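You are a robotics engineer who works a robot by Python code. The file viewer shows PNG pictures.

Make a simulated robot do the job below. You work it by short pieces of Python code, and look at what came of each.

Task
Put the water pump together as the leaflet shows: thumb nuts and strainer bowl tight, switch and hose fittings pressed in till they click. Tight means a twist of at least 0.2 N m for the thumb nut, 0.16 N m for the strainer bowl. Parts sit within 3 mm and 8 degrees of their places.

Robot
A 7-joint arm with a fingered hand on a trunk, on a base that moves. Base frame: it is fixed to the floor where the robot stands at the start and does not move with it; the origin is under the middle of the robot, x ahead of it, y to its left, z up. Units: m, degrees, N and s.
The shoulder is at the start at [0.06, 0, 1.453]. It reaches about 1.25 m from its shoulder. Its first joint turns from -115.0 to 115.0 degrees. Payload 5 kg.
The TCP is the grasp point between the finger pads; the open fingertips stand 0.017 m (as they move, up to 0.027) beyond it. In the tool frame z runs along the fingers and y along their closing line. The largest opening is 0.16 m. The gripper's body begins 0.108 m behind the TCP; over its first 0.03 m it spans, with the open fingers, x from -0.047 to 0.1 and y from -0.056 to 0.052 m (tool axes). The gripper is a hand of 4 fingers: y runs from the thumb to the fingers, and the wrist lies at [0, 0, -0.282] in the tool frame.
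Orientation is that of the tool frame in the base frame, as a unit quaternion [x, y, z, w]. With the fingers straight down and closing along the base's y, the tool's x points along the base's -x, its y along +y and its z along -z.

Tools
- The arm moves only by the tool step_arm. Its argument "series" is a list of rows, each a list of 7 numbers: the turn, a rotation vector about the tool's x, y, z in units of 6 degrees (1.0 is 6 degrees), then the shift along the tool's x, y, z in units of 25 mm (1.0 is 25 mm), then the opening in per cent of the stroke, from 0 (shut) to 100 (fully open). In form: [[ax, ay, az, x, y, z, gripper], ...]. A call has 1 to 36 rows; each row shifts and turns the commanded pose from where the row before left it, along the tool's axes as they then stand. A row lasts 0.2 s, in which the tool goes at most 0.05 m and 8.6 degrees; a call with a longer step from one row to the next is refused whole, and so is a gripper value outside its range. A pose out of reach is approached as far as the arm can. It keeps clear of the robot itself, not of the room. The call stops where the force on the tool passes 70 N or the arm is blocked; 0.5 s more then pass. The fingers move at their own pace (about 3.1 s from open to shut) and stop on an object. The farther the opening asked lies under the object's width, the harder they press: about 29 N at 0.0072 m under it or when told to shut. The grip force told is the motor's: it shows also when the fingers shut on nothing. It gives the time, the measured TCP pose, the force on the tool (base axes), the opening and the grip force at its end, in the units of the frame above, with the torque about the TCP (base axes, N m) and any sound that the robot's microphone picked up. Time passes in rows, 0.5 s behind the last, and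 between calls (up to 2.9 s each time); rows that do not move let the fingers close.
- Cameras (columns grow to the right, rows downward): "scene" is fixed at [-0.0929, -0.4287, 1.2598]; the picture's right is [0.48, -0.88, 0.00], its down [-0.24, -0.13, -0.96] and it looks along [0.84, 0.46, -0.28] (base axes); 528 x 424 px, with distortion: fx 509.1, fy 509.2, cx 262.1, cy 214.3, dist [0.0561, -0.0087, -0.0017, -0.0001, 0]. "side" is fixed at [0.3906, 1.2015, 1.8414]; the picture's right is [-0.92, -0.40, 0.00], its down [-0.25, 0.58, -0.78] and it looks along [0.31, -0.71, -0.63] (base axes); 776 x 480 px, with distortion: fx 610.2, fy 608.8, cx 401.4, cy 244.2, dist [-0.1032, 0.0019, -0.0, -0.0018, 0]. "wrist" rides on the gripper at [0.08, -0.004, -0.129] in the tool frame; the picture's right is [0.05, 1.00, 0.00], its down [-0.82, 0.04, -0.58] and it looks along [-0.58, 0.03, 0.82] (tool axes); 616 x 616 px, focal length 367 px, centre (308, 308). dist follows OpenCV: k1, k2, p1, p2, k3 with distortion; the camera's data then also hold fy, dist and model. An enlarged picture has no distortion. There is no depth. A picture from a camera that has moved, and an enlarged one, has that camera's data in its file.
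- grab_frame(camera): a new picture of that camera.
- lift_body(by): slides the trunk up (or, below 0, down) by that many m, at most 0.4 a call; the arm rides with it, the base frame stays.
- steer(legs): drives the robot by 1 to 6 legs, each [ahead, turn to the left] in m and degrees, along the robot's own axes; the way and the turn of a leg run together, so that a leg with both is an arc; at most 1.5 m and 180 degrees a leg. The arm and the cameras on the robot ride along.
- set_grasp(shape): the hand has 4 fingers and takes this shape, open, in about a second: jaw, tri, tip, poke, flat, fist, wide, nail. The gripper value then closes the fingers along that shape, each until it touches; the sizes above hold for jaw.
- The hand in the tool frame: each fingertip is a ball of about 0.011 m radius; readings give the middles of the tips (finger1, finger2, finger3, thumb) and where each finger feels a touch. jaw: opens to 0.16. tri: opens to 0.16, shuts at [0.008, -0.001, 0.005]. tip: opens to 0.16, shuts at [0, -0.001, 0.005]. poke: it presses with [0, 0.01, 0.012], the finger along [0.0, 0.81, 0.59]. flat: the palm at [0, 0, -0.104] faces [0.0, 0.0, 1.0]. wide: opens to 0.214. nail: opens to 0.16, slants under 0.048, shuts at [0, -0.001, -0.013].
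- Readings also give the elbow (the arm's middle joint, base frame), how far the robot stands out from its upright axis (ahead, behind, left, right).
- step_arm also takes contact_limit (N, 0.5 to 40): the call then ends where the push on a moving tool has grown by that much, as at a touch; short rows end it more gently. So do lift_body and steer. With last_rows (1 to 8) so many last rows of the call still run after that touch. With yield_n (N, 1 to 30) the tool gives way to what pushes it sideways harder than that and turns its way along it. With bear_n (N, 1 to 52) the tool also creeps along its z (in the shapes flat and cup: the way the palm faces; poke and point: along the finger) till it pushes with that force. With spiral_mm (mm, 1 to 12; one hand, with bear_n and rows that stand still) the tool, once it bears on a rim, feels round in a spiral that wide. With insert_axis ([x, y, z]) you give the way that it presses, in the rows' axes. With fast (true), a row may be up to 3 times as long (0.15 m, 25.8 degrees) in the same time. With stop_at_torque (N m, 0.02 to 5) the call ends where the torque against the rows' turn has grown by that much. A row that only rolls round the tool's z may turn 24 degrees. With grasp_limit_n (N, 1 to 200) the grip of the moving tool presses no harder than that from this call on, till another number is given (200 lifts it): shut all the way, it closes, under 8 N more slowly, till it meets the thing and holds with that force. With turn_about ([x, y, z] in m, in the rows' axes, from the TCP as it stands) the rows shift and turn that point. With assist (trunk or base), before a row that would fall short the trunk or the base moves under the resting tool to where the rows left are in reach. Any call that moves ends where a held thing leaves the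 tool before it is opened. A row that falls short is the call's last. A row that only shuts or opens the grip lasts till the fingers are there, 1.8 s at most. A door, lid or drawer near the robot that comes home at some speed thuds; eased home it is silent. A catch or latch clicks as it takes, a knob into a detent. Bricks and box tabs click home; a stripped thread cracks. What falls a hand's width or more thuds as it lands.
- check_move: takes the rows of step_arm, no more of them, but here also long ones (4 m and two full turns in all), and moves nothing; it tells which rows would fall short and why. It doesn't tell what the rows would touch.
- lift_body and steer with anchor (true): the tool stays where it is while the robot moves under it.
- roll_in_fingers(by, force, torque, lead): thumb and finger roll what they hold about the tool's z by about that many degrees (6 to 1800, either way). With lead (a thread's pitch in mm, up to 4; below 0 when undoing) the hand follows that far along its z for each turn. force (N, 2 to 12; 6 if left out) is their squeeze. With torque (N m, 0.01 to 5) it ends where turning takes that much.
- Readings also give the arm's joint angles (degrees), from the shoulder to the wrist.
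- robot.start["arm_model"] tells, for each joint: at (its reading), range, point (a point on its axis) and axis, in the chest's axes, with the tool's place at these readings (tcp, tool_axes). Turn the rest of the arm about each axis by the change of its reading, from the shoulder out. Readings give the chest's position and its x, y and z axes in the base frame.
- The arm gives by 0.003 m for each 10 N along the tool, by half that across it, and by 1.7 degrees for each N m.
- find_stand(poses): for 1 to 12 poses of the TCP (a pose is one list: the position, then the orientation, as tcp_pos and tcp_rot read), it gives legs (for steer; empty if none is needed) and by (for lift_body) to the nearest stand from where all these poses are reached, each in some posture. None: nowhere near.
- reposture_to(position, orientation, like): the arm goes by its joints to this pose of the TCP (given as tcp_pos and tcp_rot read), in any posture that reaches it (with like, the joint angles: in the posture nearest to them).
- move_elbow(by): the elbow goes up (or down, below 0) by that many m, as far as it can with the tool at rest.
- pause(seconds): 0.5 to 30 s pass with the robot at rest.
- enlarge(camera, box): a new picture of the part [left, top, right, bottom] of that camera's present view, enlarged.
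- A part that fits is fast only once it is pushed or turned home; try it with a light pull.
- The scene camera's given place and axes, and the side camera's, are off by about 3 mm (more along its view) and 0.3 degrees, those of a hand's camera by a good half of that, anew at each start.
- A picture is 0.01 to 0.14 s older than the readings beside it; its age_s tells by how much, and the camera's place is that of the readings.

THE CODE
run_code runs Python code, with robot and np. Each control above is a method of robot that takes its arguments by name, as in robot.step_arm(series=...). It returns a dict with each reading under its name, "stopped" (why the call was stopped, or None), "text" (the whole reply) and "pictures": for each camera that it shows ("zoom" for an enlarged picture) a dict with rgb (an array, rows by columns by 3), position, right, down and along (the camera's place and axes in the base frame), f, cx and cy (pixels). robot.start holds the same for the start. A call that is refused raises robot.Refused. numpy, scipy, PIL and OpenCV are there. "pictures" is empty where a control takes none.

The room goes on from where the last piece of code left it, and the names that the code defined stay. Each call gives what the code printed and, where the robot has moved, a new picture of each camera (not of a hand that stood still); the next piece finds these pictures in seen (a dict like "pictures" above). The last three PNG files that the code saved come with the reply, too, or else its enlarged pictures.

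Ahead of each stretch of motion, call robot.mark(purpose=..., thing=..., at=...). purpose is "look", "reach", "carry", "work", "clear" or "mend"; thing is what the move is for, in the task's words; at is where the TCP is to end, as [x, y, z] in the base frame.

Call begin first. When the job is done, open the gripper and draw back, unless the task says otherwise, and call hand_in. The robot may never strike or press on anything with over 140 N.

Request:
begin()

```text
The code runs in /workdir/runs/start0.
clock: 0.0
tcp_pos: [0.5144, -0.3144, 1.1848]
tcp_rot: [0.0, 1.0, 0.001, 0.001]
force: [1.1, -0.6, 0.3]
ft_torque: [-0.03, -0.01, 0.03]
grip_width: 0.1599
finger_force: 0.0
shape: jaw
fingertips: [[0.0304, 0.0903, 0.0059], [0.0001, 0.0901, 0.0069], [-0.0302, 0.0898, 0.0069], [0.0, -0.0924, 0.0036]]
joint angles: [34.3, 31.8, -0.4, 120.5, 0.6, 27.7, -125.2]
elbow: [0.3064, -0.1672, 1.8546]
trunk travel left (down, up): [-0.808, 0.182]
robot x, y, heading: [-0.0004, -0.0001, -0.2]
stands out: [0.583, 0.31, 0.35, 0.422]
chest position: [-0.0006, 0.0006, 1.4531]
chest axes: [[1.0, 0.0, -0.0001], [0.0, 1.0, 0.0001], [0.0001, -0.0001, 1.0]]
at 0 s; pictures: scene, wrist, side
```

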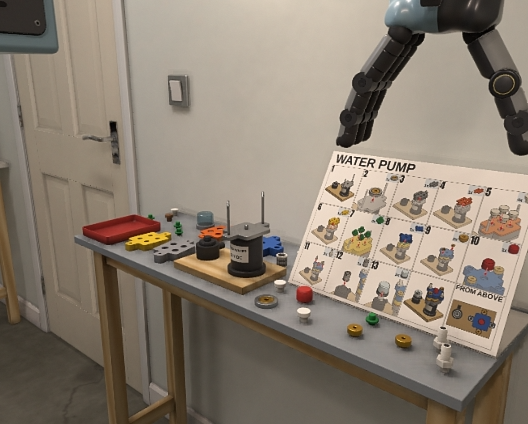

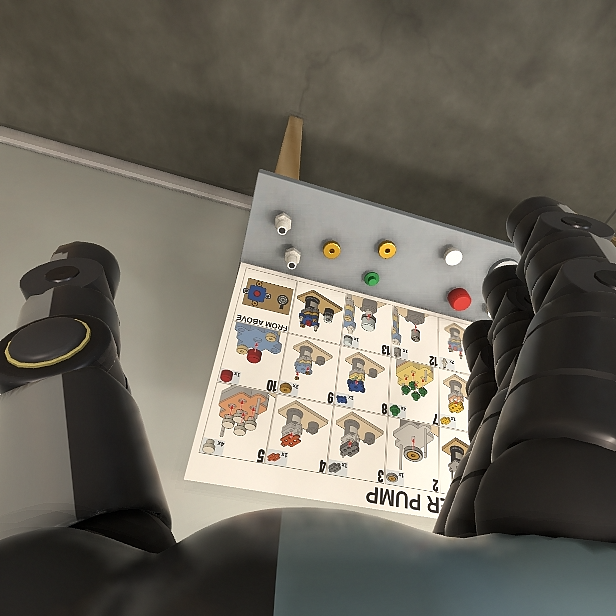

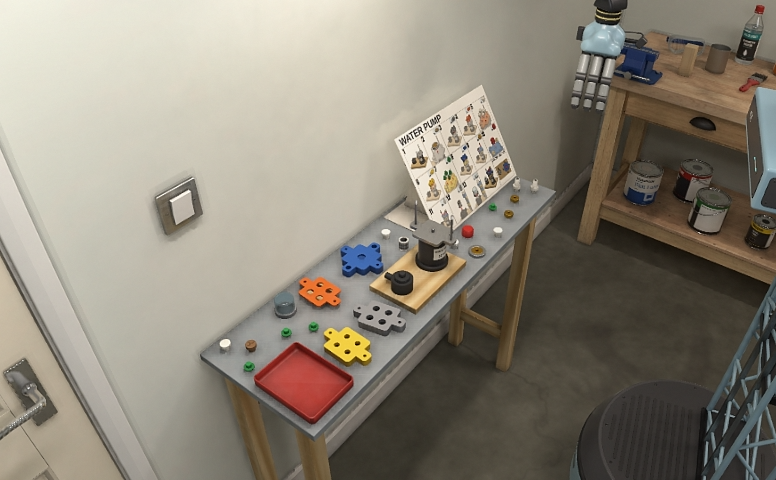

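```python
import numpy as np, cv2
from PIL import Image
print(robot.start.keys())
for k,v in robot.start.items():
    if k not in('pictures',): print(k,v)
for k,p in robot.start['pictures'].items():
    print(k,{a:b for a,b in p.items() if a!='rgb'})
def save(p,name,rot=0,scale=1):
    im=Image.fromarray(p['rgb'] if isinstance(p,dict) else p)
    if rot: im=im.rotate(rot,expand=True)
    if scale!=1: im=im.resize((int(im.width*scale),int(im.height*scale)),Image.LANCZOS)
    im.save(name)
r=robot.enlarge(camera='scene',box=[285,145,528,360])
print(r['text']); p=r['pictures']['zoom']; print({a:b for a,b in p.items() if a!='rgb'},p['rgb'].shape)
save(p,'a.png')
r=robot.enlarge(camera='wrist',box=[180,250,480,530]); save(r['pictures']['zoom'],'b.png',180)
```

```text
dict_keys(['stopped', 'text', 'clock', 'tcp_pos', 'tcp_rot', 'force', 'ft_torque', 'grip_width', 'finger_force', 'shape', 'fingertips', 'joint angles', 'elbow', 'trunk travel left (down, up)', 'robot x, y, heading', 'stands out', 'chest position', 'chest axes', 'pictures', 'arm_model'])
stopped None
text clock: 0.0
tcp_pos: [0.5144, -0.3144, 1.1848]
tcp_rot: [0.0, 1.0, 0.001, 0.001]
force: [1.1, -0.6, 0.3]
ft_torque: [-0.03, -0.01, 0.03]
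grip_width: 0.1599
finger_force: 0.0
shape: jaw
fingertips: [[0.0304, 0.0903, 0.0059], [0.0001, 0.0901, 0.0069], [-0.0302, 0.0898, 0.0069], [0.0, -0.0924, 0.0036]]
joint angles: [34.3, 31.8, -0.4, 120.5, 0.6, 27.7, -125.2]
elbow: [0.3064, -0.1672, 1.8546]
trunk travel left (down, up): [-0.808, 0.182]
robot x, y, heading: [-0.0004, -0.0001, -0.2]
stands out: [0.583, 0.31, 0.35, 0.422]
chest position: [-0.0006, 0.0006, 1.4531]
chest axes: [[1.0, 0.0, -0.0001], [0.0, 1.0, 0.0001], [0.0001, -0.0001, 1.0]]
clock 0.0
tcp_pos [0.5144, -0.3144, 1.1848]
tcp_rot [0.0, 1.0, 0.001, 0.001]
force [1.1, -0.6, 0.3]
ft_torque [-0.03, -0.01, 0.03]
grip_width 0.1599
finger_force 0.0
shape jaw
fingertips [[0.0304, 0.0903, 0.0059], [0.0001, 0.0901, 0.0069], [-0.0302, 0.0898, 0.0069], [0.0, -0.0924, 0.0036]]
joint angles [34.3, 31.8, -0.4, 120.5, 0.6, 27.7, -125.2]
elbow [0.3064, -0.1672, 1.8546]
trunk travel left (down, up) [-0.808, 0.182]
robot x, y, heading [-0.0004, -0.0001, -0.2]
stands out [0.583, 0.31, 0.35, 0.422]
chest position [-0.0006, 0.0006, 1.4531]
chest axes [[1.0, 0.0, -0.0001], [0.0, 1.0, 0.0001], [0.0001, -0.0001, 1.0]]
arm_model {'at': [34.34, 31.8, -0.37, 120.47, 0.61, 27.7, -125.18], 'range': [[-112.0, 112.0], [-18.0, 155.0], [-147.0, 147.0], [2.0, 147.0], [-164.0, 164.0], [-115.0, 115.0], [-172.0, 172.0]], 'point': [[0.0599, 0.0001, -0.0999], [0.0599, 0.0001, 0.0001], [0.1251, -0.0444, 0.1274], [0.3073, -0.1692, 0.4016], [0.395, -0.2303, 0.2912], [0.5144, -0.314, 0.0138], [0.5145, -0.3139, -0.0562]], 'axis': [[0.0001, -0.0001, -1.0], [0.5641, 0.8257, 0.0], [0.4351, -0.2972, 0.8499], [0.5686, 0.8226, -0.0034], [0.3811, -0.267, -0.8851], [0.5762, 0.8173, 0.0015], [0.0013, 0.0009, -1.0]], 'slides': [False, False, False, False, False, False, False], 'tcp': [0.5147, -0.3137,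 -0.2679], 'tool_axes': [[-1.0, 0.0001, -0.0013], [0.0001, 1.0, 0.0009], [0.0013, 0.0009, -1.0]]}
scene {'position': array([-0.0929, -0.4287,  1.2598]), 'right': array([ 0.4794, -0.8776,  0.    ]), 'down': array([-0.2432, -0.1329, -0.9608]), 'along': array([ 0.8432,  0.4606, -0.2772]), 'f': 509.1, 'cx': 262.1, 'cy': 214.3, 'fy': 509.2, 'dist': array([ 0.0561, -0.0087, -0.0017, -0.0001,  0.    ]), 'model': 'radial', 'age_s': 0.074}
wrist {'position': array([ 0.4345, -0.3185,  1.3133]), 'right': array([-5.010e-02,  9.988e-01,  4.000e-04]), 'down': array([0.8156, 0.0407, 0.5771]), 'along': array([ 0.5764,  0.0292, -0.8167]), 'f': 366.6, 'cx': 308.0, 'cy': 308.0, 'age_s': 0.053}
side {'position': array([0.3906, 1.2015, 1.8414]), 'right': array([-0.9172, -0.3985,  0.    ]), 'down': array([-0.2509,  0.5774, -0.777 ]), 'along': array([ 0.3096, -0.7126, -0.6295]), 'f': 610.2, 'cx': 401.4, 'cy': 244.2, 'fy': 608.8, 'dist': array([-0.1032,  0.0019, -0.    , -0.0018,  0.    ]), 'model': 'radial', 'age_s': 0.044}
1.98 times; it has an f, cx and cy of its own
{'position': array([-0.0929, -0.4287,  1.2598]), 'right': array([ 0.4794, -0.8776,  0.    ]), 'down': array([-0.2432, -0.1329, -0.9608]), 'along': array([ 0.8432,  0.4606, -0.2772]), 'f': 1009.3, 'cx': 3.7, 'cy': 137.1, 'age_s': 0.074} (425, 528, 3)
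at 0 s; pictures: a.png, b.png
```

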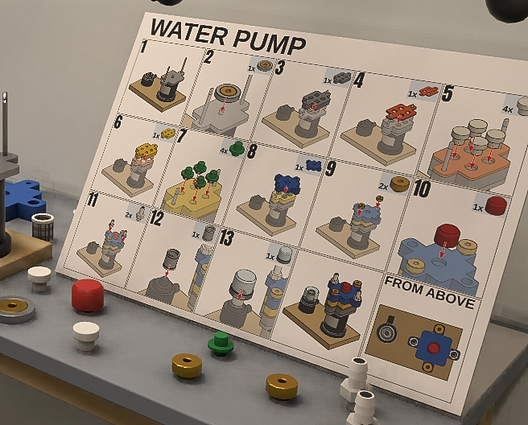

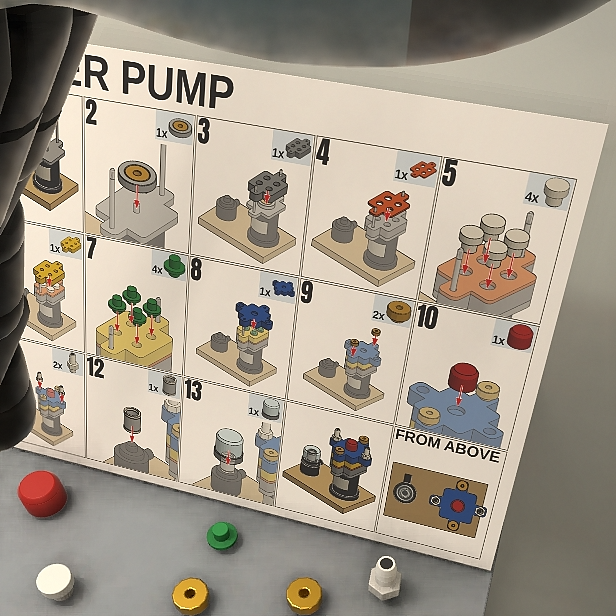

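```python
def Z(cam,box):
    r=robot.enlarge(camera=cam,box=[int(b) for b in box]); return r['pictures']['zoom']
def mosaic(ims,cols,name):
    h=max(i.shape[0] for i in ims); w=max(i.shape[1] for i in ims)
    rows=(len(ims)+cols-1)//cols
    M=np.zeros((rows*h,cols*w,3),np.uint8)
    for k,i in enumerate(ims):
        M[(k//cols)*h:(k//cols)*h+i.shape[0],(k%cols)*w:(k%cols)*w+i.shape[1]]=i
    Image.fromarray(M).save(name)
ims=[]
for b in [[350,400,450,500],[270,395,370,495],[195,385,295,485],[380,345,480,445]]:
    ims.append(np.rot90(Z('wrist',b)['rgb'],2))
mosaic(ims,2,'a.png')
ims=[]
for b in [[290,320,390,420],[210,305,310,405],[340,280,440,380],[230,260,330,360]]:
    ims.append(np.rot90(Z('wrist',b)['rgb'],2))
mosaic(ims,2,'b.png')
ims=[]
for b in [[315,160,403,230],[305,200,393,270],[295,240,383,310],[360,260,448,330]]:
    ims.append(Z('scene',b)['rgb'])
mosaic(ims,2,'c.png')
```

```text
at 0 s; pictures: a.png, b.png, c.png
```

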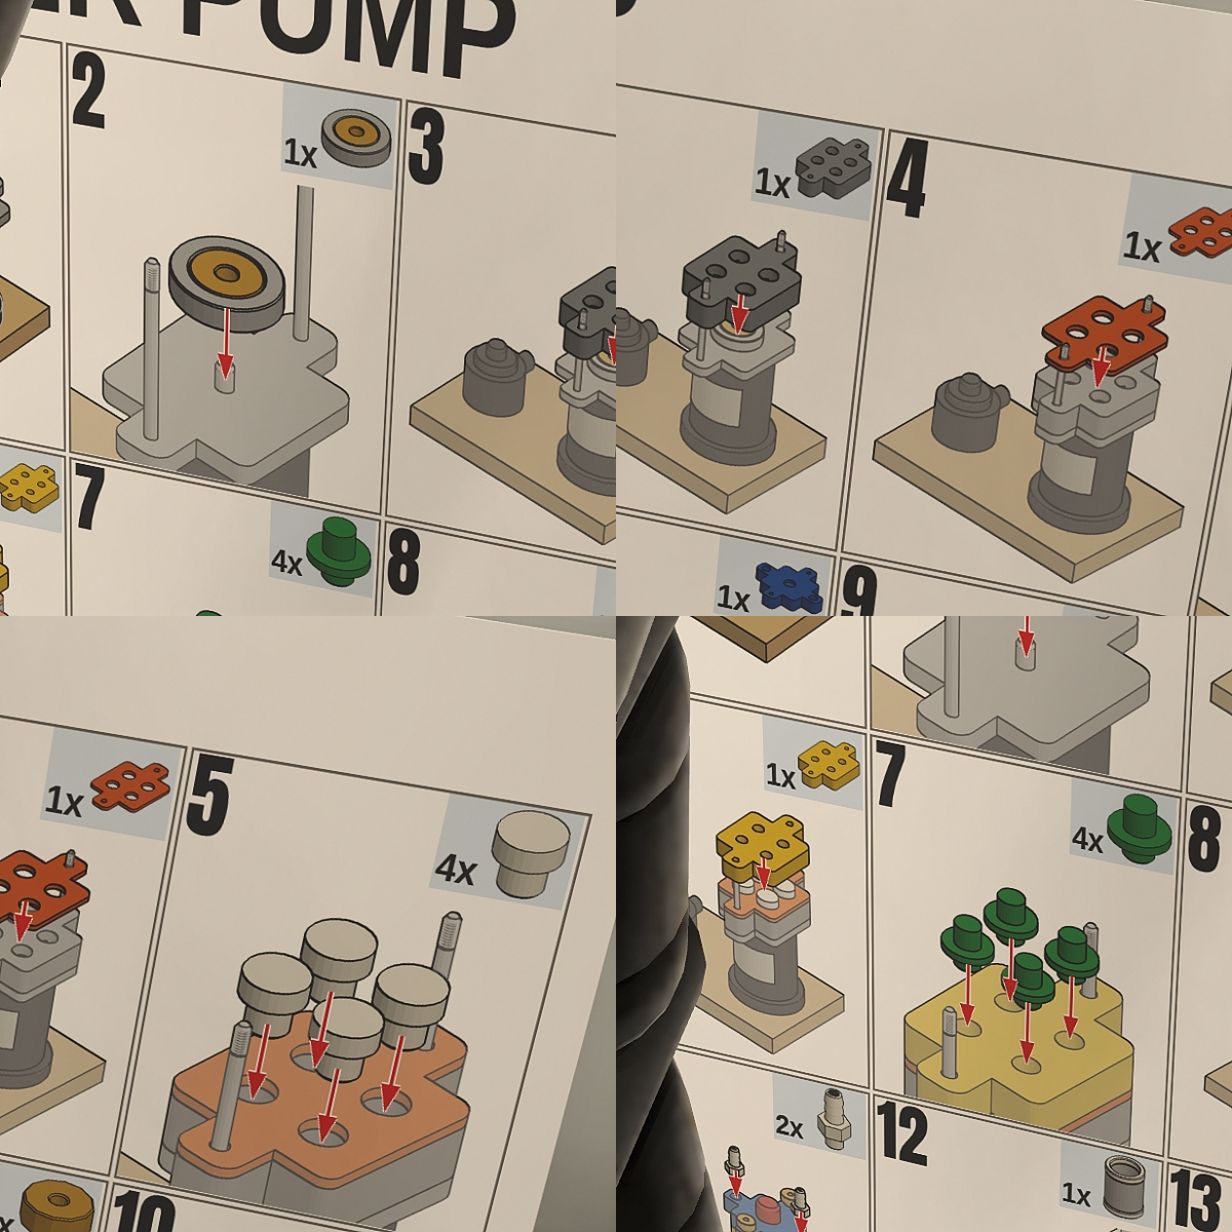

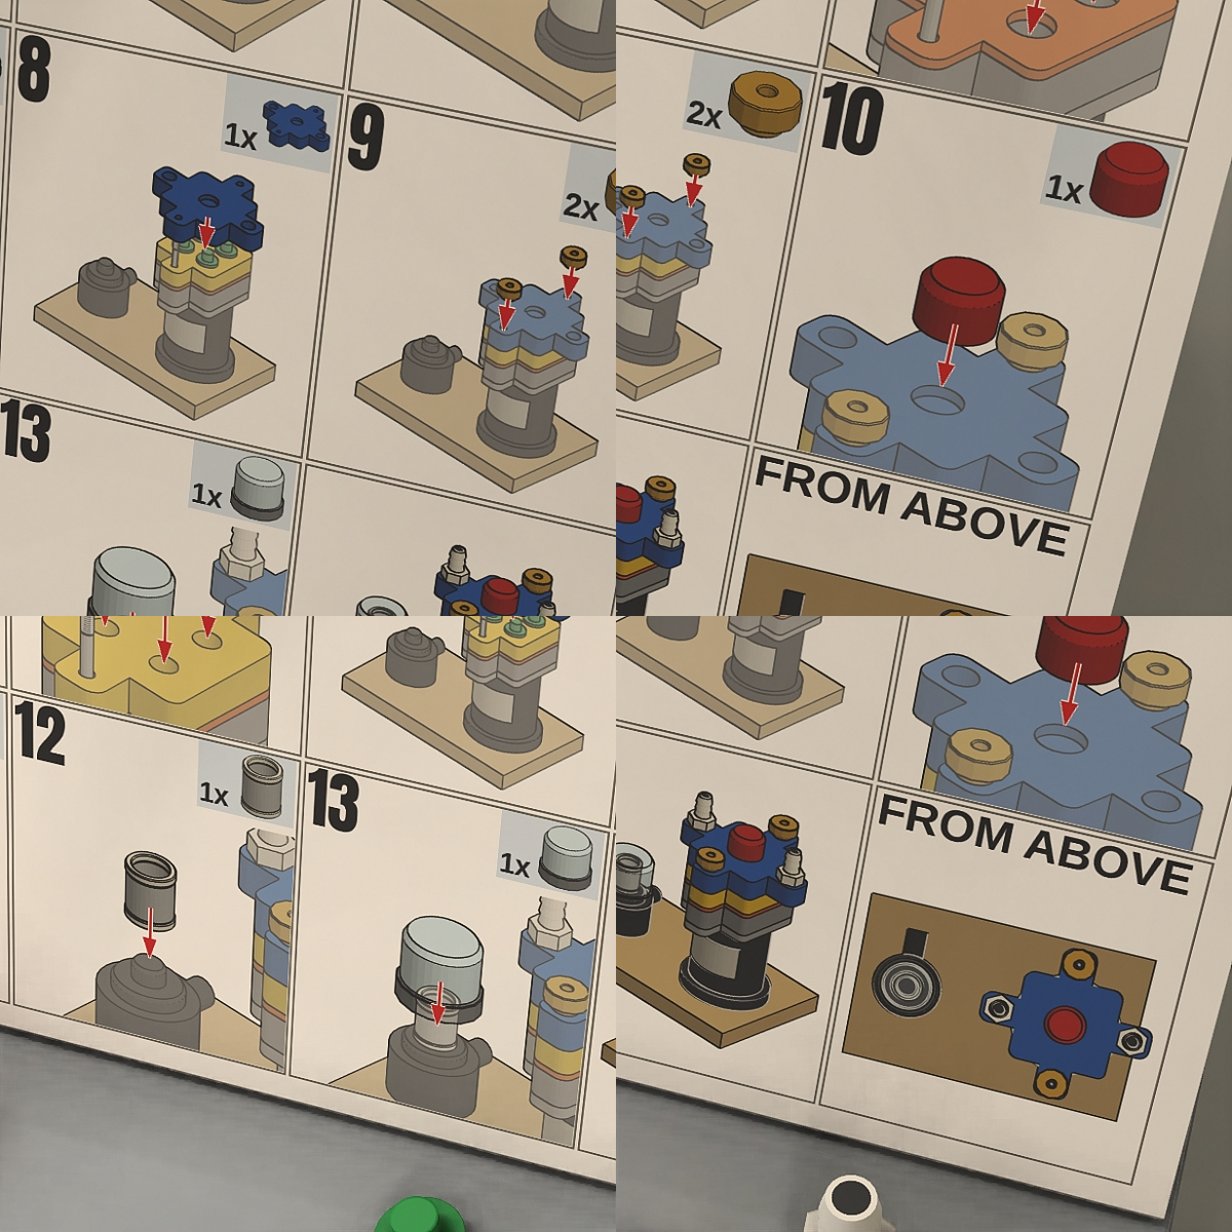

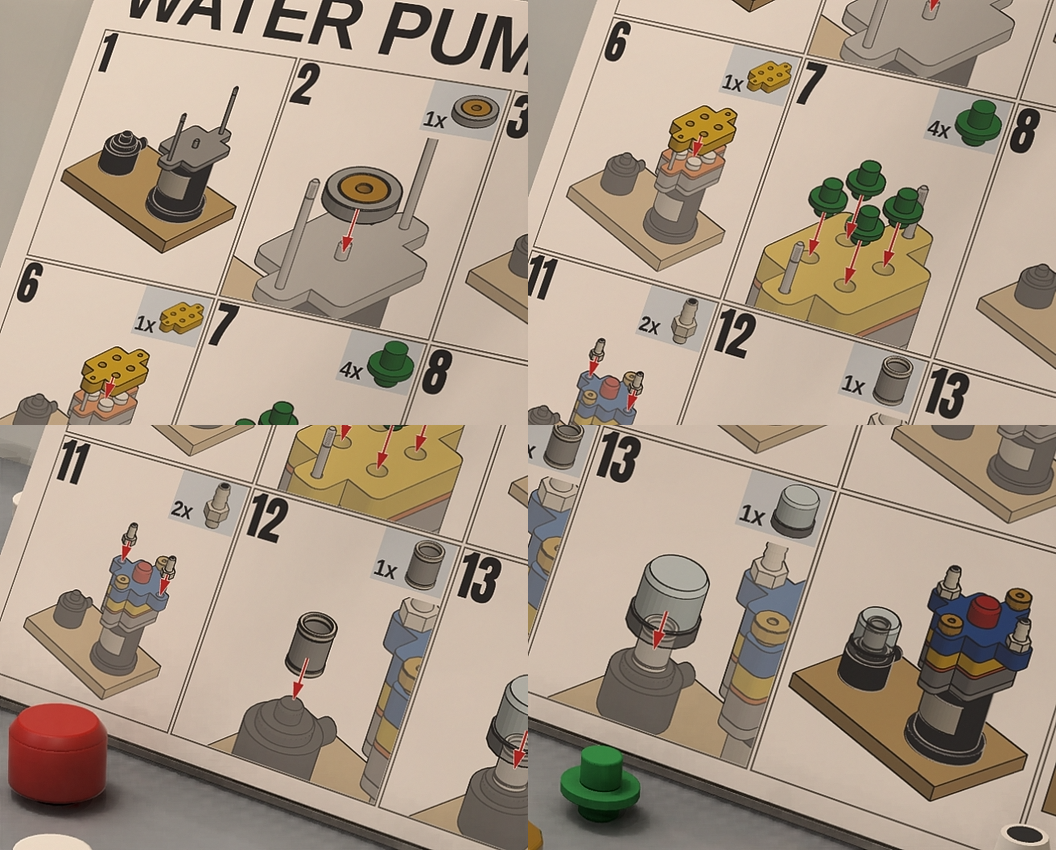

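```python
ims=[]
for b in [[195,320,325,400],[265,260,395,340],[340,215,470,295],[430,170,560,250],[300,295,430,375],[380,190,510,270]]:
    ims.append(Z('side',b)['rgb'])
mosaic(ims,2,'a.png')
ims=[]
for b in [[110,190,198,260],[175,185,263,255],[215,185,315,290],[245,260,333,330],[330,295,418,365],[385,310,473,380]]:
    ims.append(Z('scene',b)['rgb'])
mosaic(ims,2,'b.png')
```

```text
at 0 s; pictures: a.png, b.png
```

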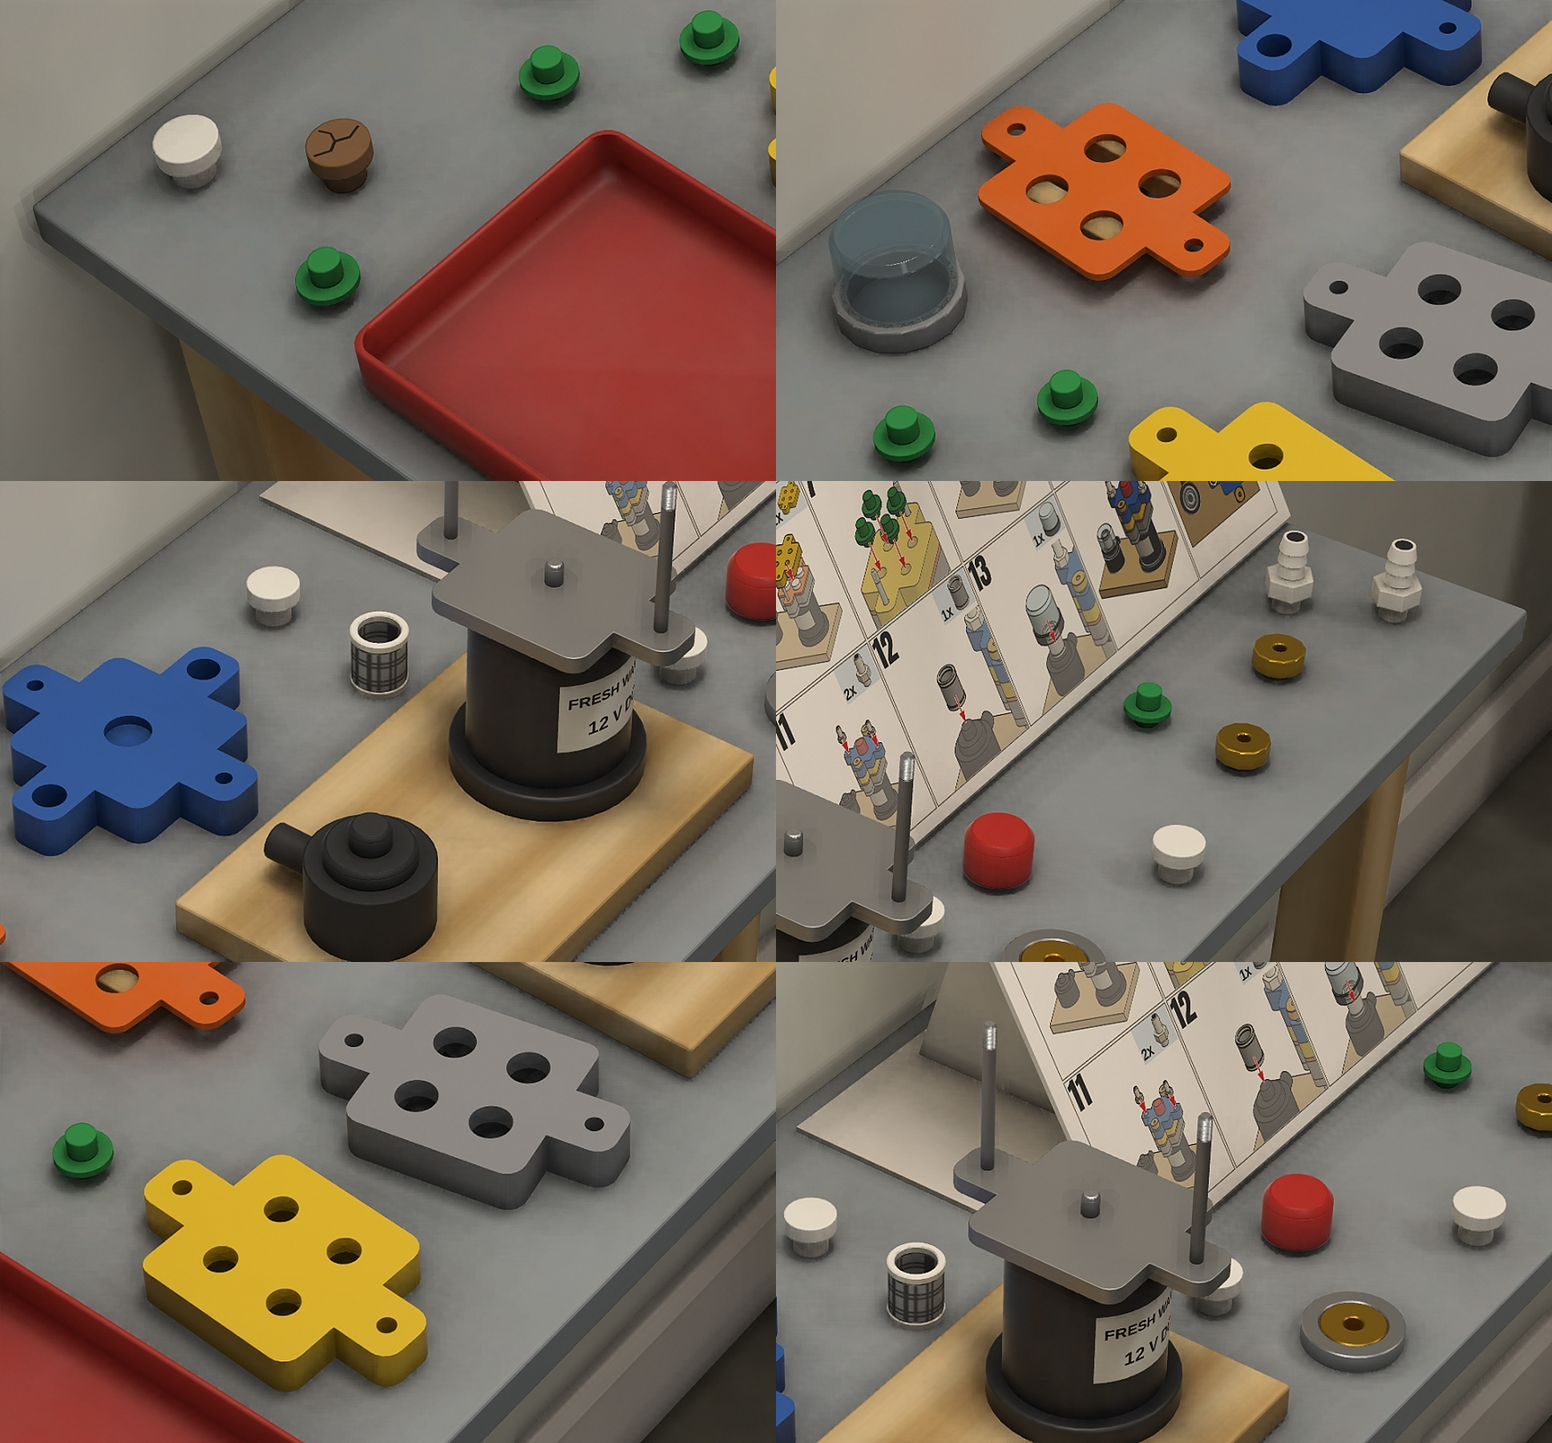

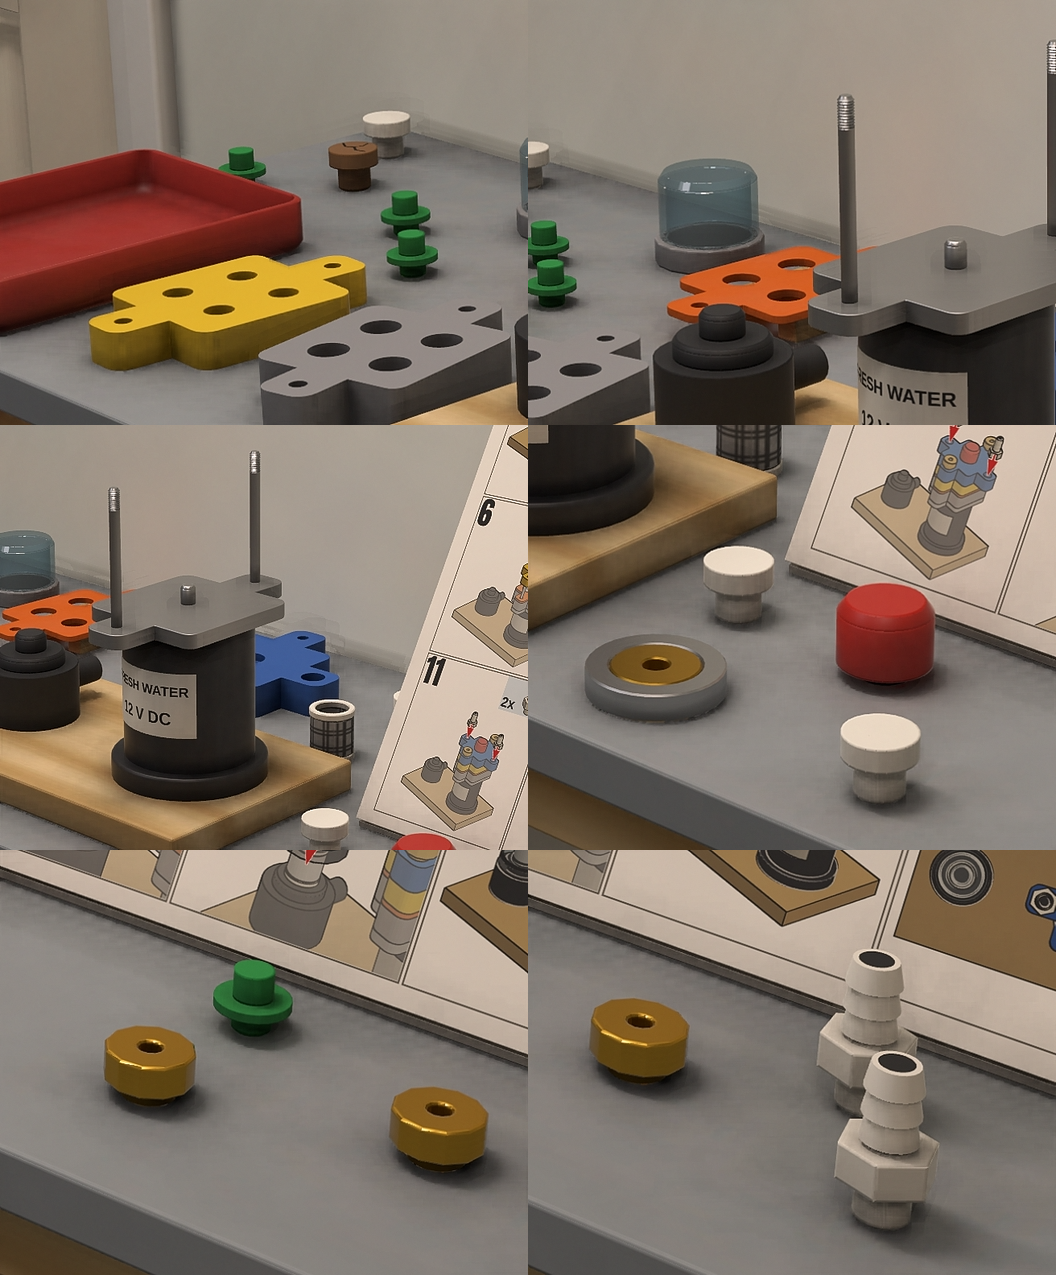

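```python
from scipy.spatial.transform import Rotation as Rot
from scipy.optimize import least_squares
np.set_printoptions(precision=4,suppress=True,linewidth=150)
SD=[Z('side',b) for b in [[195,320,325,400],[265,260,395,340],[340,215,470,295],[430,170,560,250],[300,295,430,375],[380,190,510,270]]]
SC=[Z('scene',b) for b in [[110,190,198,260],[175,185,263,255],[215,185,315,290],[245,260,333,330],[330,295,418,365],[385,310,473,380]]]
print([p['rgb'].shape for p in SD+SC])
def ray(p,u,v):
    d=np.array(p['along'])+(u-p['cx'])/p['f']*np.array(p['right'])+(v-p['cy'])/p['f']*np.array(p['down'])
    return np.array(p['position'],float),d/np.linalg.norm(d)
def tri(rays):
    A=np.zeros((3,3));b=np.zeros(3)
    for o,d in rays:
        M=np.eye(3)-np.outer(d,d);A+=M;b+=M@o
    x=np.linalg.solve(A,b)
    return x,[np.linalg.norm(np.cross(x-o,d))*1000 for o,d in rays]
def proj(p,X):
    X=np.atleast_2d(X)-np.array(p['position'])
    z=X@np.array(p['along'])
    return np.stack([p['cx']+p['f']*(X@np.array(p['right']))/z,p['cy']+p['f']*(X@np.array(p['down']))/z],-1)
def onz(p,u,v,z):
    o,d=ray(p,u,v);return o+d*(z-o[2])/d[2]
def sd(u,v):
    k=(v//481)*2+u//776; return (SD[int(k)],u%776,v%481)
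def sc(u,v):
    k=(v//425)*2+u//528; return (SC[int(k)],u%528,v%425)
pairs={'studA_top':((1206,1116),(846,96)),'studB_top':((991,1024),(255,452)),'shaft':((1091,1196),(955,243)),
'bearing':((1353,1323),(656,663)),'red':((1298,1195),(885,598)),'w1':((1479,1201),(880,729)),
'nut1':((1243,737),(150,1046)),'nut2':((1279,647),(439,1109)),'g1':((1149,690),(254,968)),
'fit1':((1295,537),(877,959)),'fit2':((1403,544),(897,1061)),'screen':((379,628),(332,709)),
'w4':((187,135),(386,118)),'brown':((338,136),(353,148)),'g4':((325,258),(241,150)),'g3':((903,417),(404,195)),'g2':((1066,380),(411,233)),
'yA':((386,1325),(122,321)),'yB':((181,1187),(332,266)),'grA':((594,1124),(298,384)),'grB':((353,1040),(467,309)),
'orA':((1193,245),(700,305)),'strainer':((370,826),(723,311)),'blueB':((35,685),(303,637)),'blueR':((203,668),(313,677))}
for k,(a,b) in pairs.items():
    x,e=tri([ray(*sd(*a)),ray(*sc(*b))]);print(k,x,np.round(e,1))
```

```text
[(481, 776, 3), (481, 776, 3), (481, 776, 3), (481, 776, 3), (481, 776, 3), (481, 776, 3), (425, 528, 3), (425, 528, 3), (425, 528, 3), (425, 528, 3), (425, 528, 3), (425, 528, 3)]
studA_top [0.7387 0.1045 1.0023] [1.9 1.9]
studB_top [0.8395 0.0801 1.0023] [1.7 1.7]
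shaft [0.7892 0.0927 0.9391] [1.9 1.9]
bearing [ 0.6996 -0.0036  0.8283] [2. 2.]
red [ 0.7461 -0.0623  0.8445] [2.8 2.8]
w1 [ 0.6705 -0.0952  0.84  ] [1.9 1.9]
nut1 [ 0.6666 -0.1921  0.8341] [1.6 1.6]
nut2 [ 0.6708 -0.2724  0.8341] [1.5 1.5]
g1 [ 0.7178 -0.2061  0.8384] [2. 2.]
fit1 [ 0.6814 -0.3292  0.8621] [1.8 1.8]
fit2 [ 0.6301 -0.343   0.8627] [1.5 1.5]
screen [0.8832 0.0544 0.8478] [1.4 1.4]
w4 [1.1037 0.5335 0.8382] [1.8 1.8]
brown [1.0507 0.5121 0.8389] [1.5 1.5]
g4 [1.0236 0.561  0.8372] [2.5 2.5]
g3 [1.0023 0.4442 0.8369] [2.4 2.4]
g2 [0.9551 0.4038 0.8376] [2.3 2.3]
yA [0.8084 0.4407 0.8349] [2.3 2.3]
yB [0.9084 0.411  0.8347] [2.1 2.1]
grA [0.7781 0.3224 0.8381] [2.3 2.3]
grB [0.8824 0.3185 0.8379] [2.2 2.2]
orA [0.9479 0.3164 0.8336] [2.3 2.3]
strainer [0.8189 0.2137 0.8854] [2.3 2.3]
blueB [1.01   0.1387 0.8385] [2.3 2.3]
blueR [0.9477 0.0995 0.8384] [1.9 1.9]
at 0 s; pictures: 037_zoom.png, 038_zoom.png, 039_zoom.png
```

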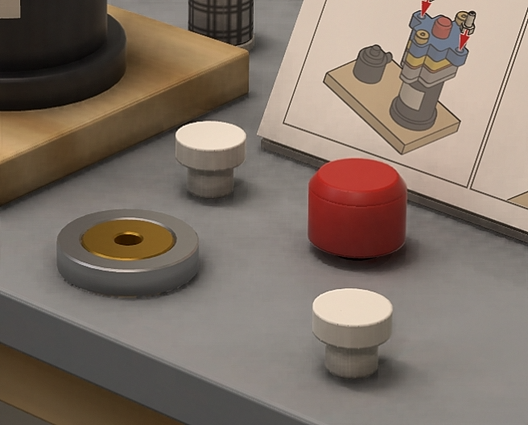

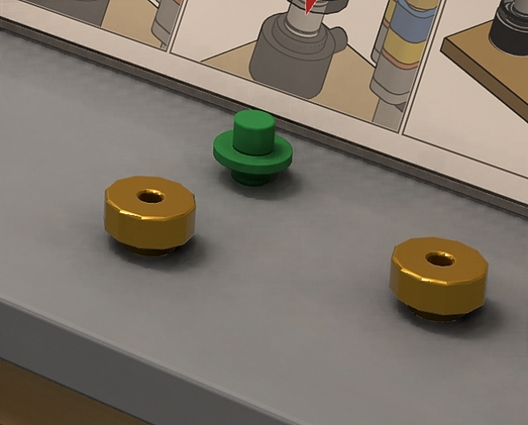

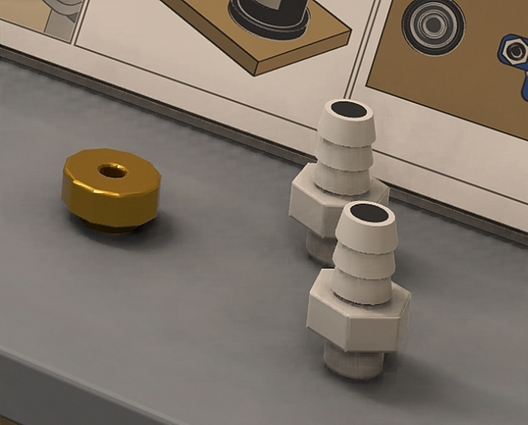

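```python
W0=[Z('wrist',b) for b in [[255,195,358,298],[350,220,453,323],[420,225,523,328]]]
mosaic([p['rgb'] for p in W0],3,'a.png')
SDfull=Z('side',[180,70,580,460]); SCfull=Z('scene',[60,130,528,424])
save(SDfull,'b.png',scale=2); 
H0=[Z('scene',[320,0,528,167]),Z('side',[530,0,724,120])]
mosaic([p['rgb'] for p in H0],2,'c.png')
print(SDfull['rgb'].shape)
```

```text
(481, 776, 3)
at 0 s; pictures: a.png, b.png, c.png
```

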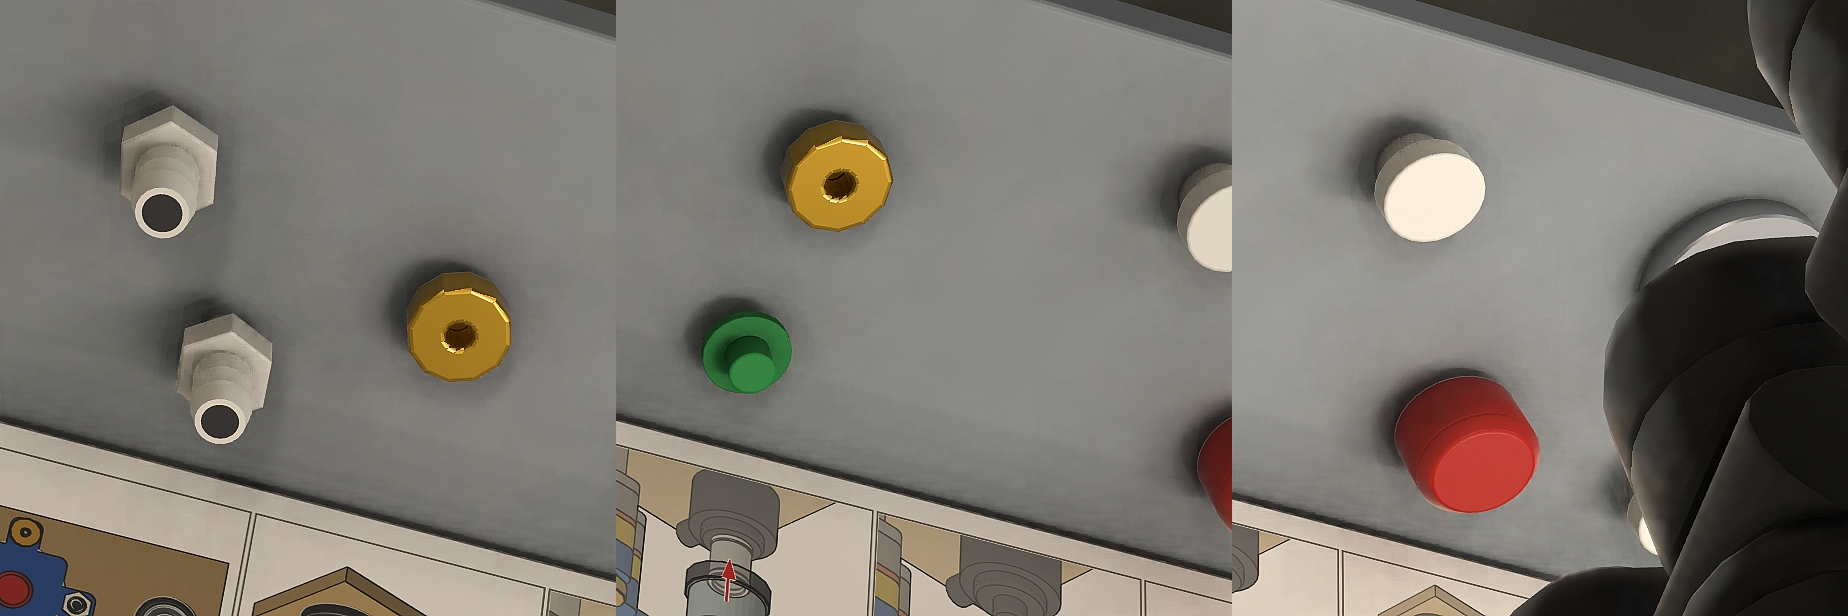

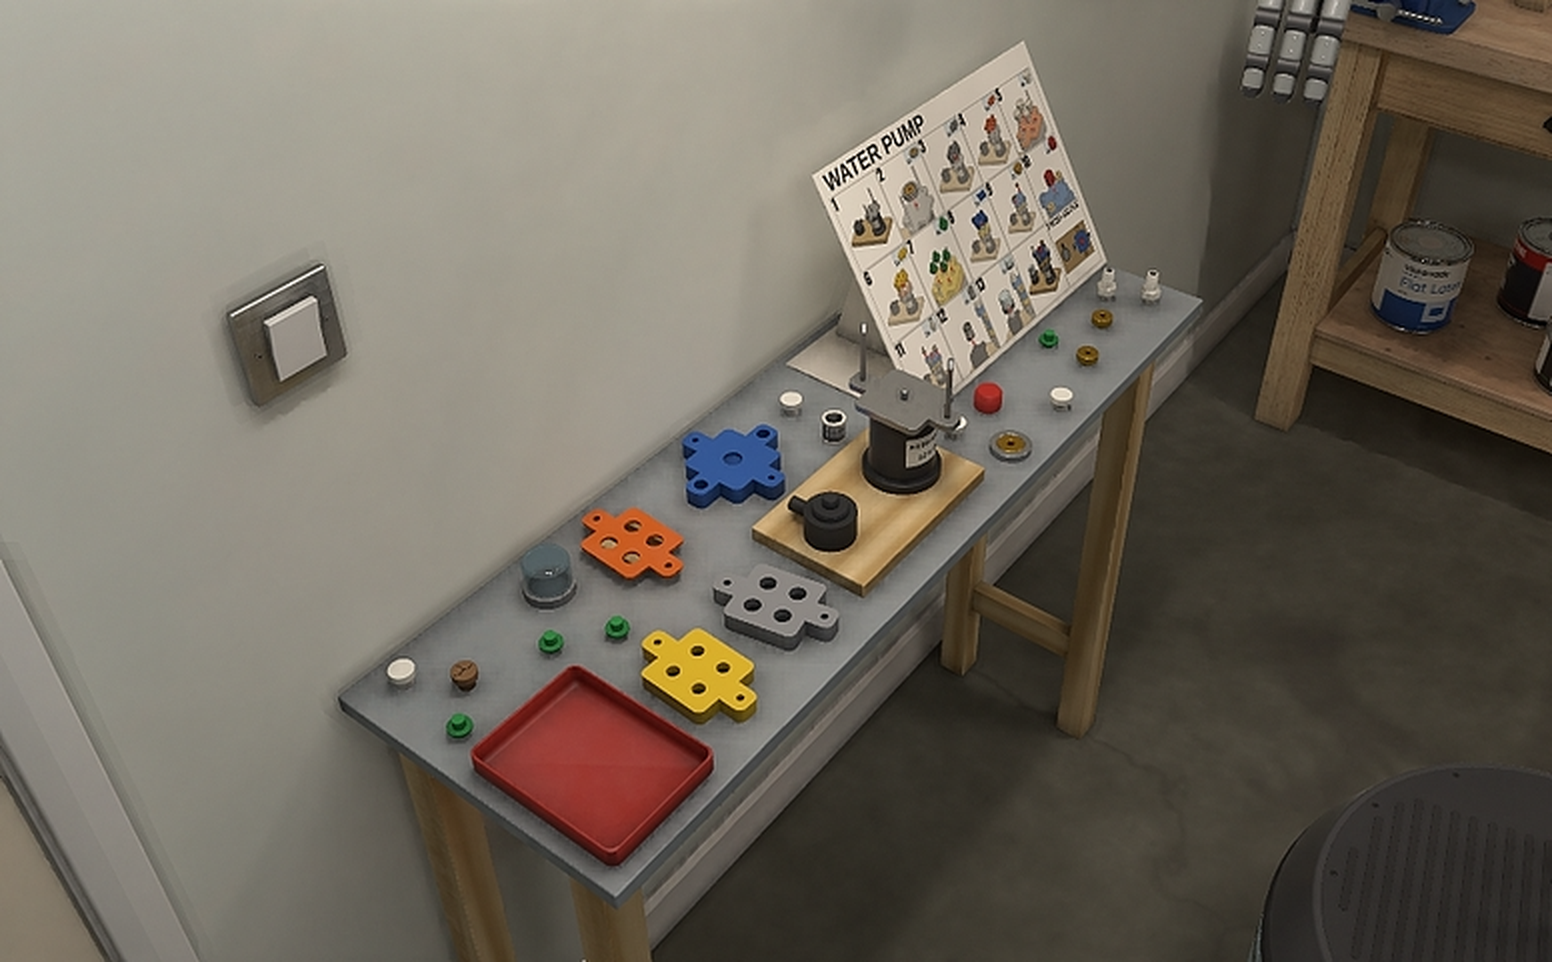

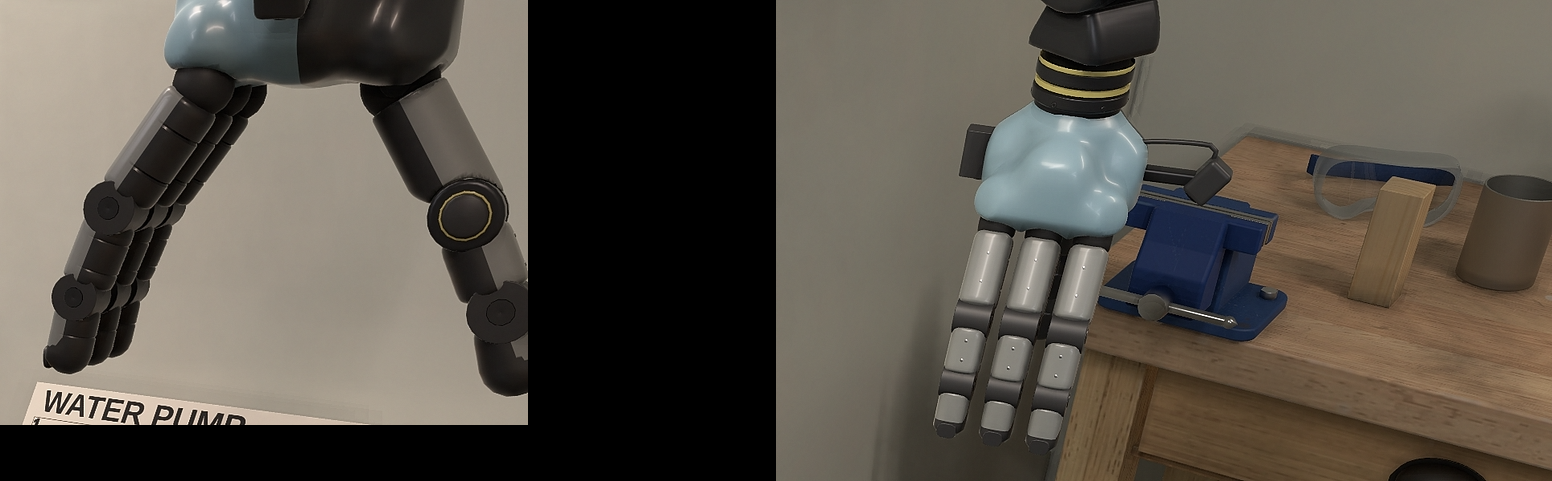

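```python
def w0(u,v): return (W0[int(u//616)],u%616,v)
obs=[]  # (name,cam,pic,u,v)
for k,(a,b) in pairs.items():
    if k=='red': continue
    obs.append((k,'side')+sd(*a)); obs.append((k,'scene')+sc(*b))
for k,uv in {'fit2':(162,212.5),'fit1':(220,421),'nut2':(459,336),'nut1':(840,185),'g1':(752,371),'w1':(1434.5,197)}.items():
    obs.append((k,'wrist')+w0(*uv))
CAL={c:np.zeros(6) for c in ('side','scene','wrist')}
def corr(p,cam,cal=None):
    c=(cal or CAL)[cam]
    M=np.stack([p['right'],p['down'],p['along']],1)
    U,_,Vt=np.linalg.svd(M);M=U@Vt
    q=dict(p);q['position']=np.array(p['position'])+M@c[:3]
    M2=M@Rot.from_rotvec(c[3:]).as_matrix()
    q['right'],q['down'],q['along']=M2.T
    return q
def bundle(obs,known={},verbose=True,extra=None):
    names=sorted(set(o[0] for o in obs))
    X0=np.array([tri([ray(corr(o[2],o[1]),o[3],o[4]) for o in obs if o[0]==n])[0] for n in names])
    cams=['side','scene','wrist']
    def res(x):
        cal={c:x[6*i:6*i+6] for i,c in enumerate(cams)};X=x[18:].reshape(-1,3);r=[]
        cache={}
        for o in obs:
            if id(o[2]) not in cache: cache[id(o[2])]=corr(o[2],o[1],cal)
            q=cache[id(o[2])];P=X[names.index(o[0])]
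            d=np.linalg.norm(P-q['position'])
            r+=list((proj(q,P)[0]-o[3:5])*d/q['f']/0.0003)
        for c in cams:
            s=.55 if c=='wrist' else 1
            r+=list(cal[c][:3]/(np.array([.002,.002,.004])*s))+list(cal[c][3:]/np.radians(.2*s))
        if extra: r+=list(extra(dict(zip(names,X))))
        return np.array(r)
    s=least_squares(res,np.r_[np.concatenate([CAL[c] for c in cams]),X0.ravel()],x_scale=0.001)
    for i,c in enumerate(cams): CAL[c]=s.x[6*i:6*i+6]
    P=dict(zip(names,s.x[18:].reshape(-1,3)))
    if verbose:
        for c in cams: print(c,CAL[c][:3]*1000,np.degrees(CAL[c][3:]))
        r=s.fun[:2*len(obs)].reshape(-1,2)*.3
        for n in names: print(n,P[n],[round(float(np.linalg.norm(r[i])),2) for i,o in enumerate(obs) if o[0]==n])
    return P
def ex(P):
    r=[]
    for grp in [('w1','w4'),('g1','g2','g3','g4'),('nut1','nut2'),('fit1','fit2'),('studA_top','studB_top'),('yA','yB'),('grA','grB'),('blueB','blueR')]:
        z=np.array([P[g][2] for g in grp]);r+=list((z-z.mean())/0.0002)
    return r
P=bundle(obs,extra=ex)
s=corr(SDfull,'side')
for n,uv in {'benchBL':(340,695),'benchFL':(618,897),'benchFR':(1203,299),'leafBR':(1108,262),'leafbaseBack':(787,362)}.items():
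    print(n,onz(s,uv[0]/2,uv[1]/2,0.82))
print(SCfull['rgb'].shape)
save(SCfull,'a.png',scale=2)
```

```text
side [-0.0389 -0.4495  1.7706] [ 0.0112 -0.0543  0.0012]
scene [-0.6155  2.2964 -0.9455] [ 0.0523 -0.098  -0.0449]
wrist [ 0.1195  0.5561 -1.4952] [-0.0597  0.0305  0.0381]
bearing [ 0.7002 -0.0023  0.8277] [0.02, 0.02]
blueB [1.01   0.1405 0.8385] [0.42, 0.48]
blueR [0.9478 0.1013 0.8384] [0.04, 0.07]
brown [1.0496 0.5137 0.8395] [0.71, 0.72]
fit1 [ 0.6829 -0.3282  0.8612] [0.26, 0.15, 0.13]
fit2 [ 0.6316 -0.3422  0.8614] [0.26, 0.09, 0.07]
g1 [ 0.7188 -0.205   0.8376] [0.24, 0.28, 0.24]
g2 [0.9546 0.4054 0.8378] [0.13, 0.32]
g3 [1.0014 0.4459 0.8375] [0.32, 0.23]
g4 [1.0225 0.5625 0.8377] [0.28, 0.33]
grA [0.7779 0.3238 0.838 ] [0.06, 0.06]
grB [0.8821 0.3201 0.838 ] [0.04, 0.04]
nut1 [ 0.6677 -0.1909  0.8332] [0.27, 0.21, 0.16]
nut2 [ 0.6721 -0.2714  0.8331] [0.14, 0.28, 0.11]
orA [0.9475 0.3181 0.8338] [0.24, 0.24]
screen [0.8836 0.0561 0.8476] [0.41, 0.4]
shaft [0.7896 0.0945 0.9388] [0.03, 0.03]
strainer [0.819  0.2153 0.8853] [0.24, 0.23]
studA_top [0.7391 0.1063 1.0021] [0.09, 0.07]
studB_top [0.8399 0.082  1.0022] [0.01, 0.03]
w1 [ 0.6714 -0.0941  0.8391] [0.07, 0.17, 0.08]
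w4 [1.1024 0.5351 0.839 ] [0.32, 0.44]
yA [0.8078 0.442  0.835 ] [0.06, 0.05]
yB [0.9078 0.4125 0.8349] [0.09, 0.11]
benchBL [1.1471 0.5719 0.82  ]
benchFL [0.8123 0.6531 0.82  ]
benchFR [ 0.5703 -0.3746  0.82  ]
leafBR [ 0.7009 -0.4105  0.82  ]
leafbaseBack [ 0.989  -0.0492  0.82  ]
(425, 528, 3)
at 0 s; pictures: a.png
```

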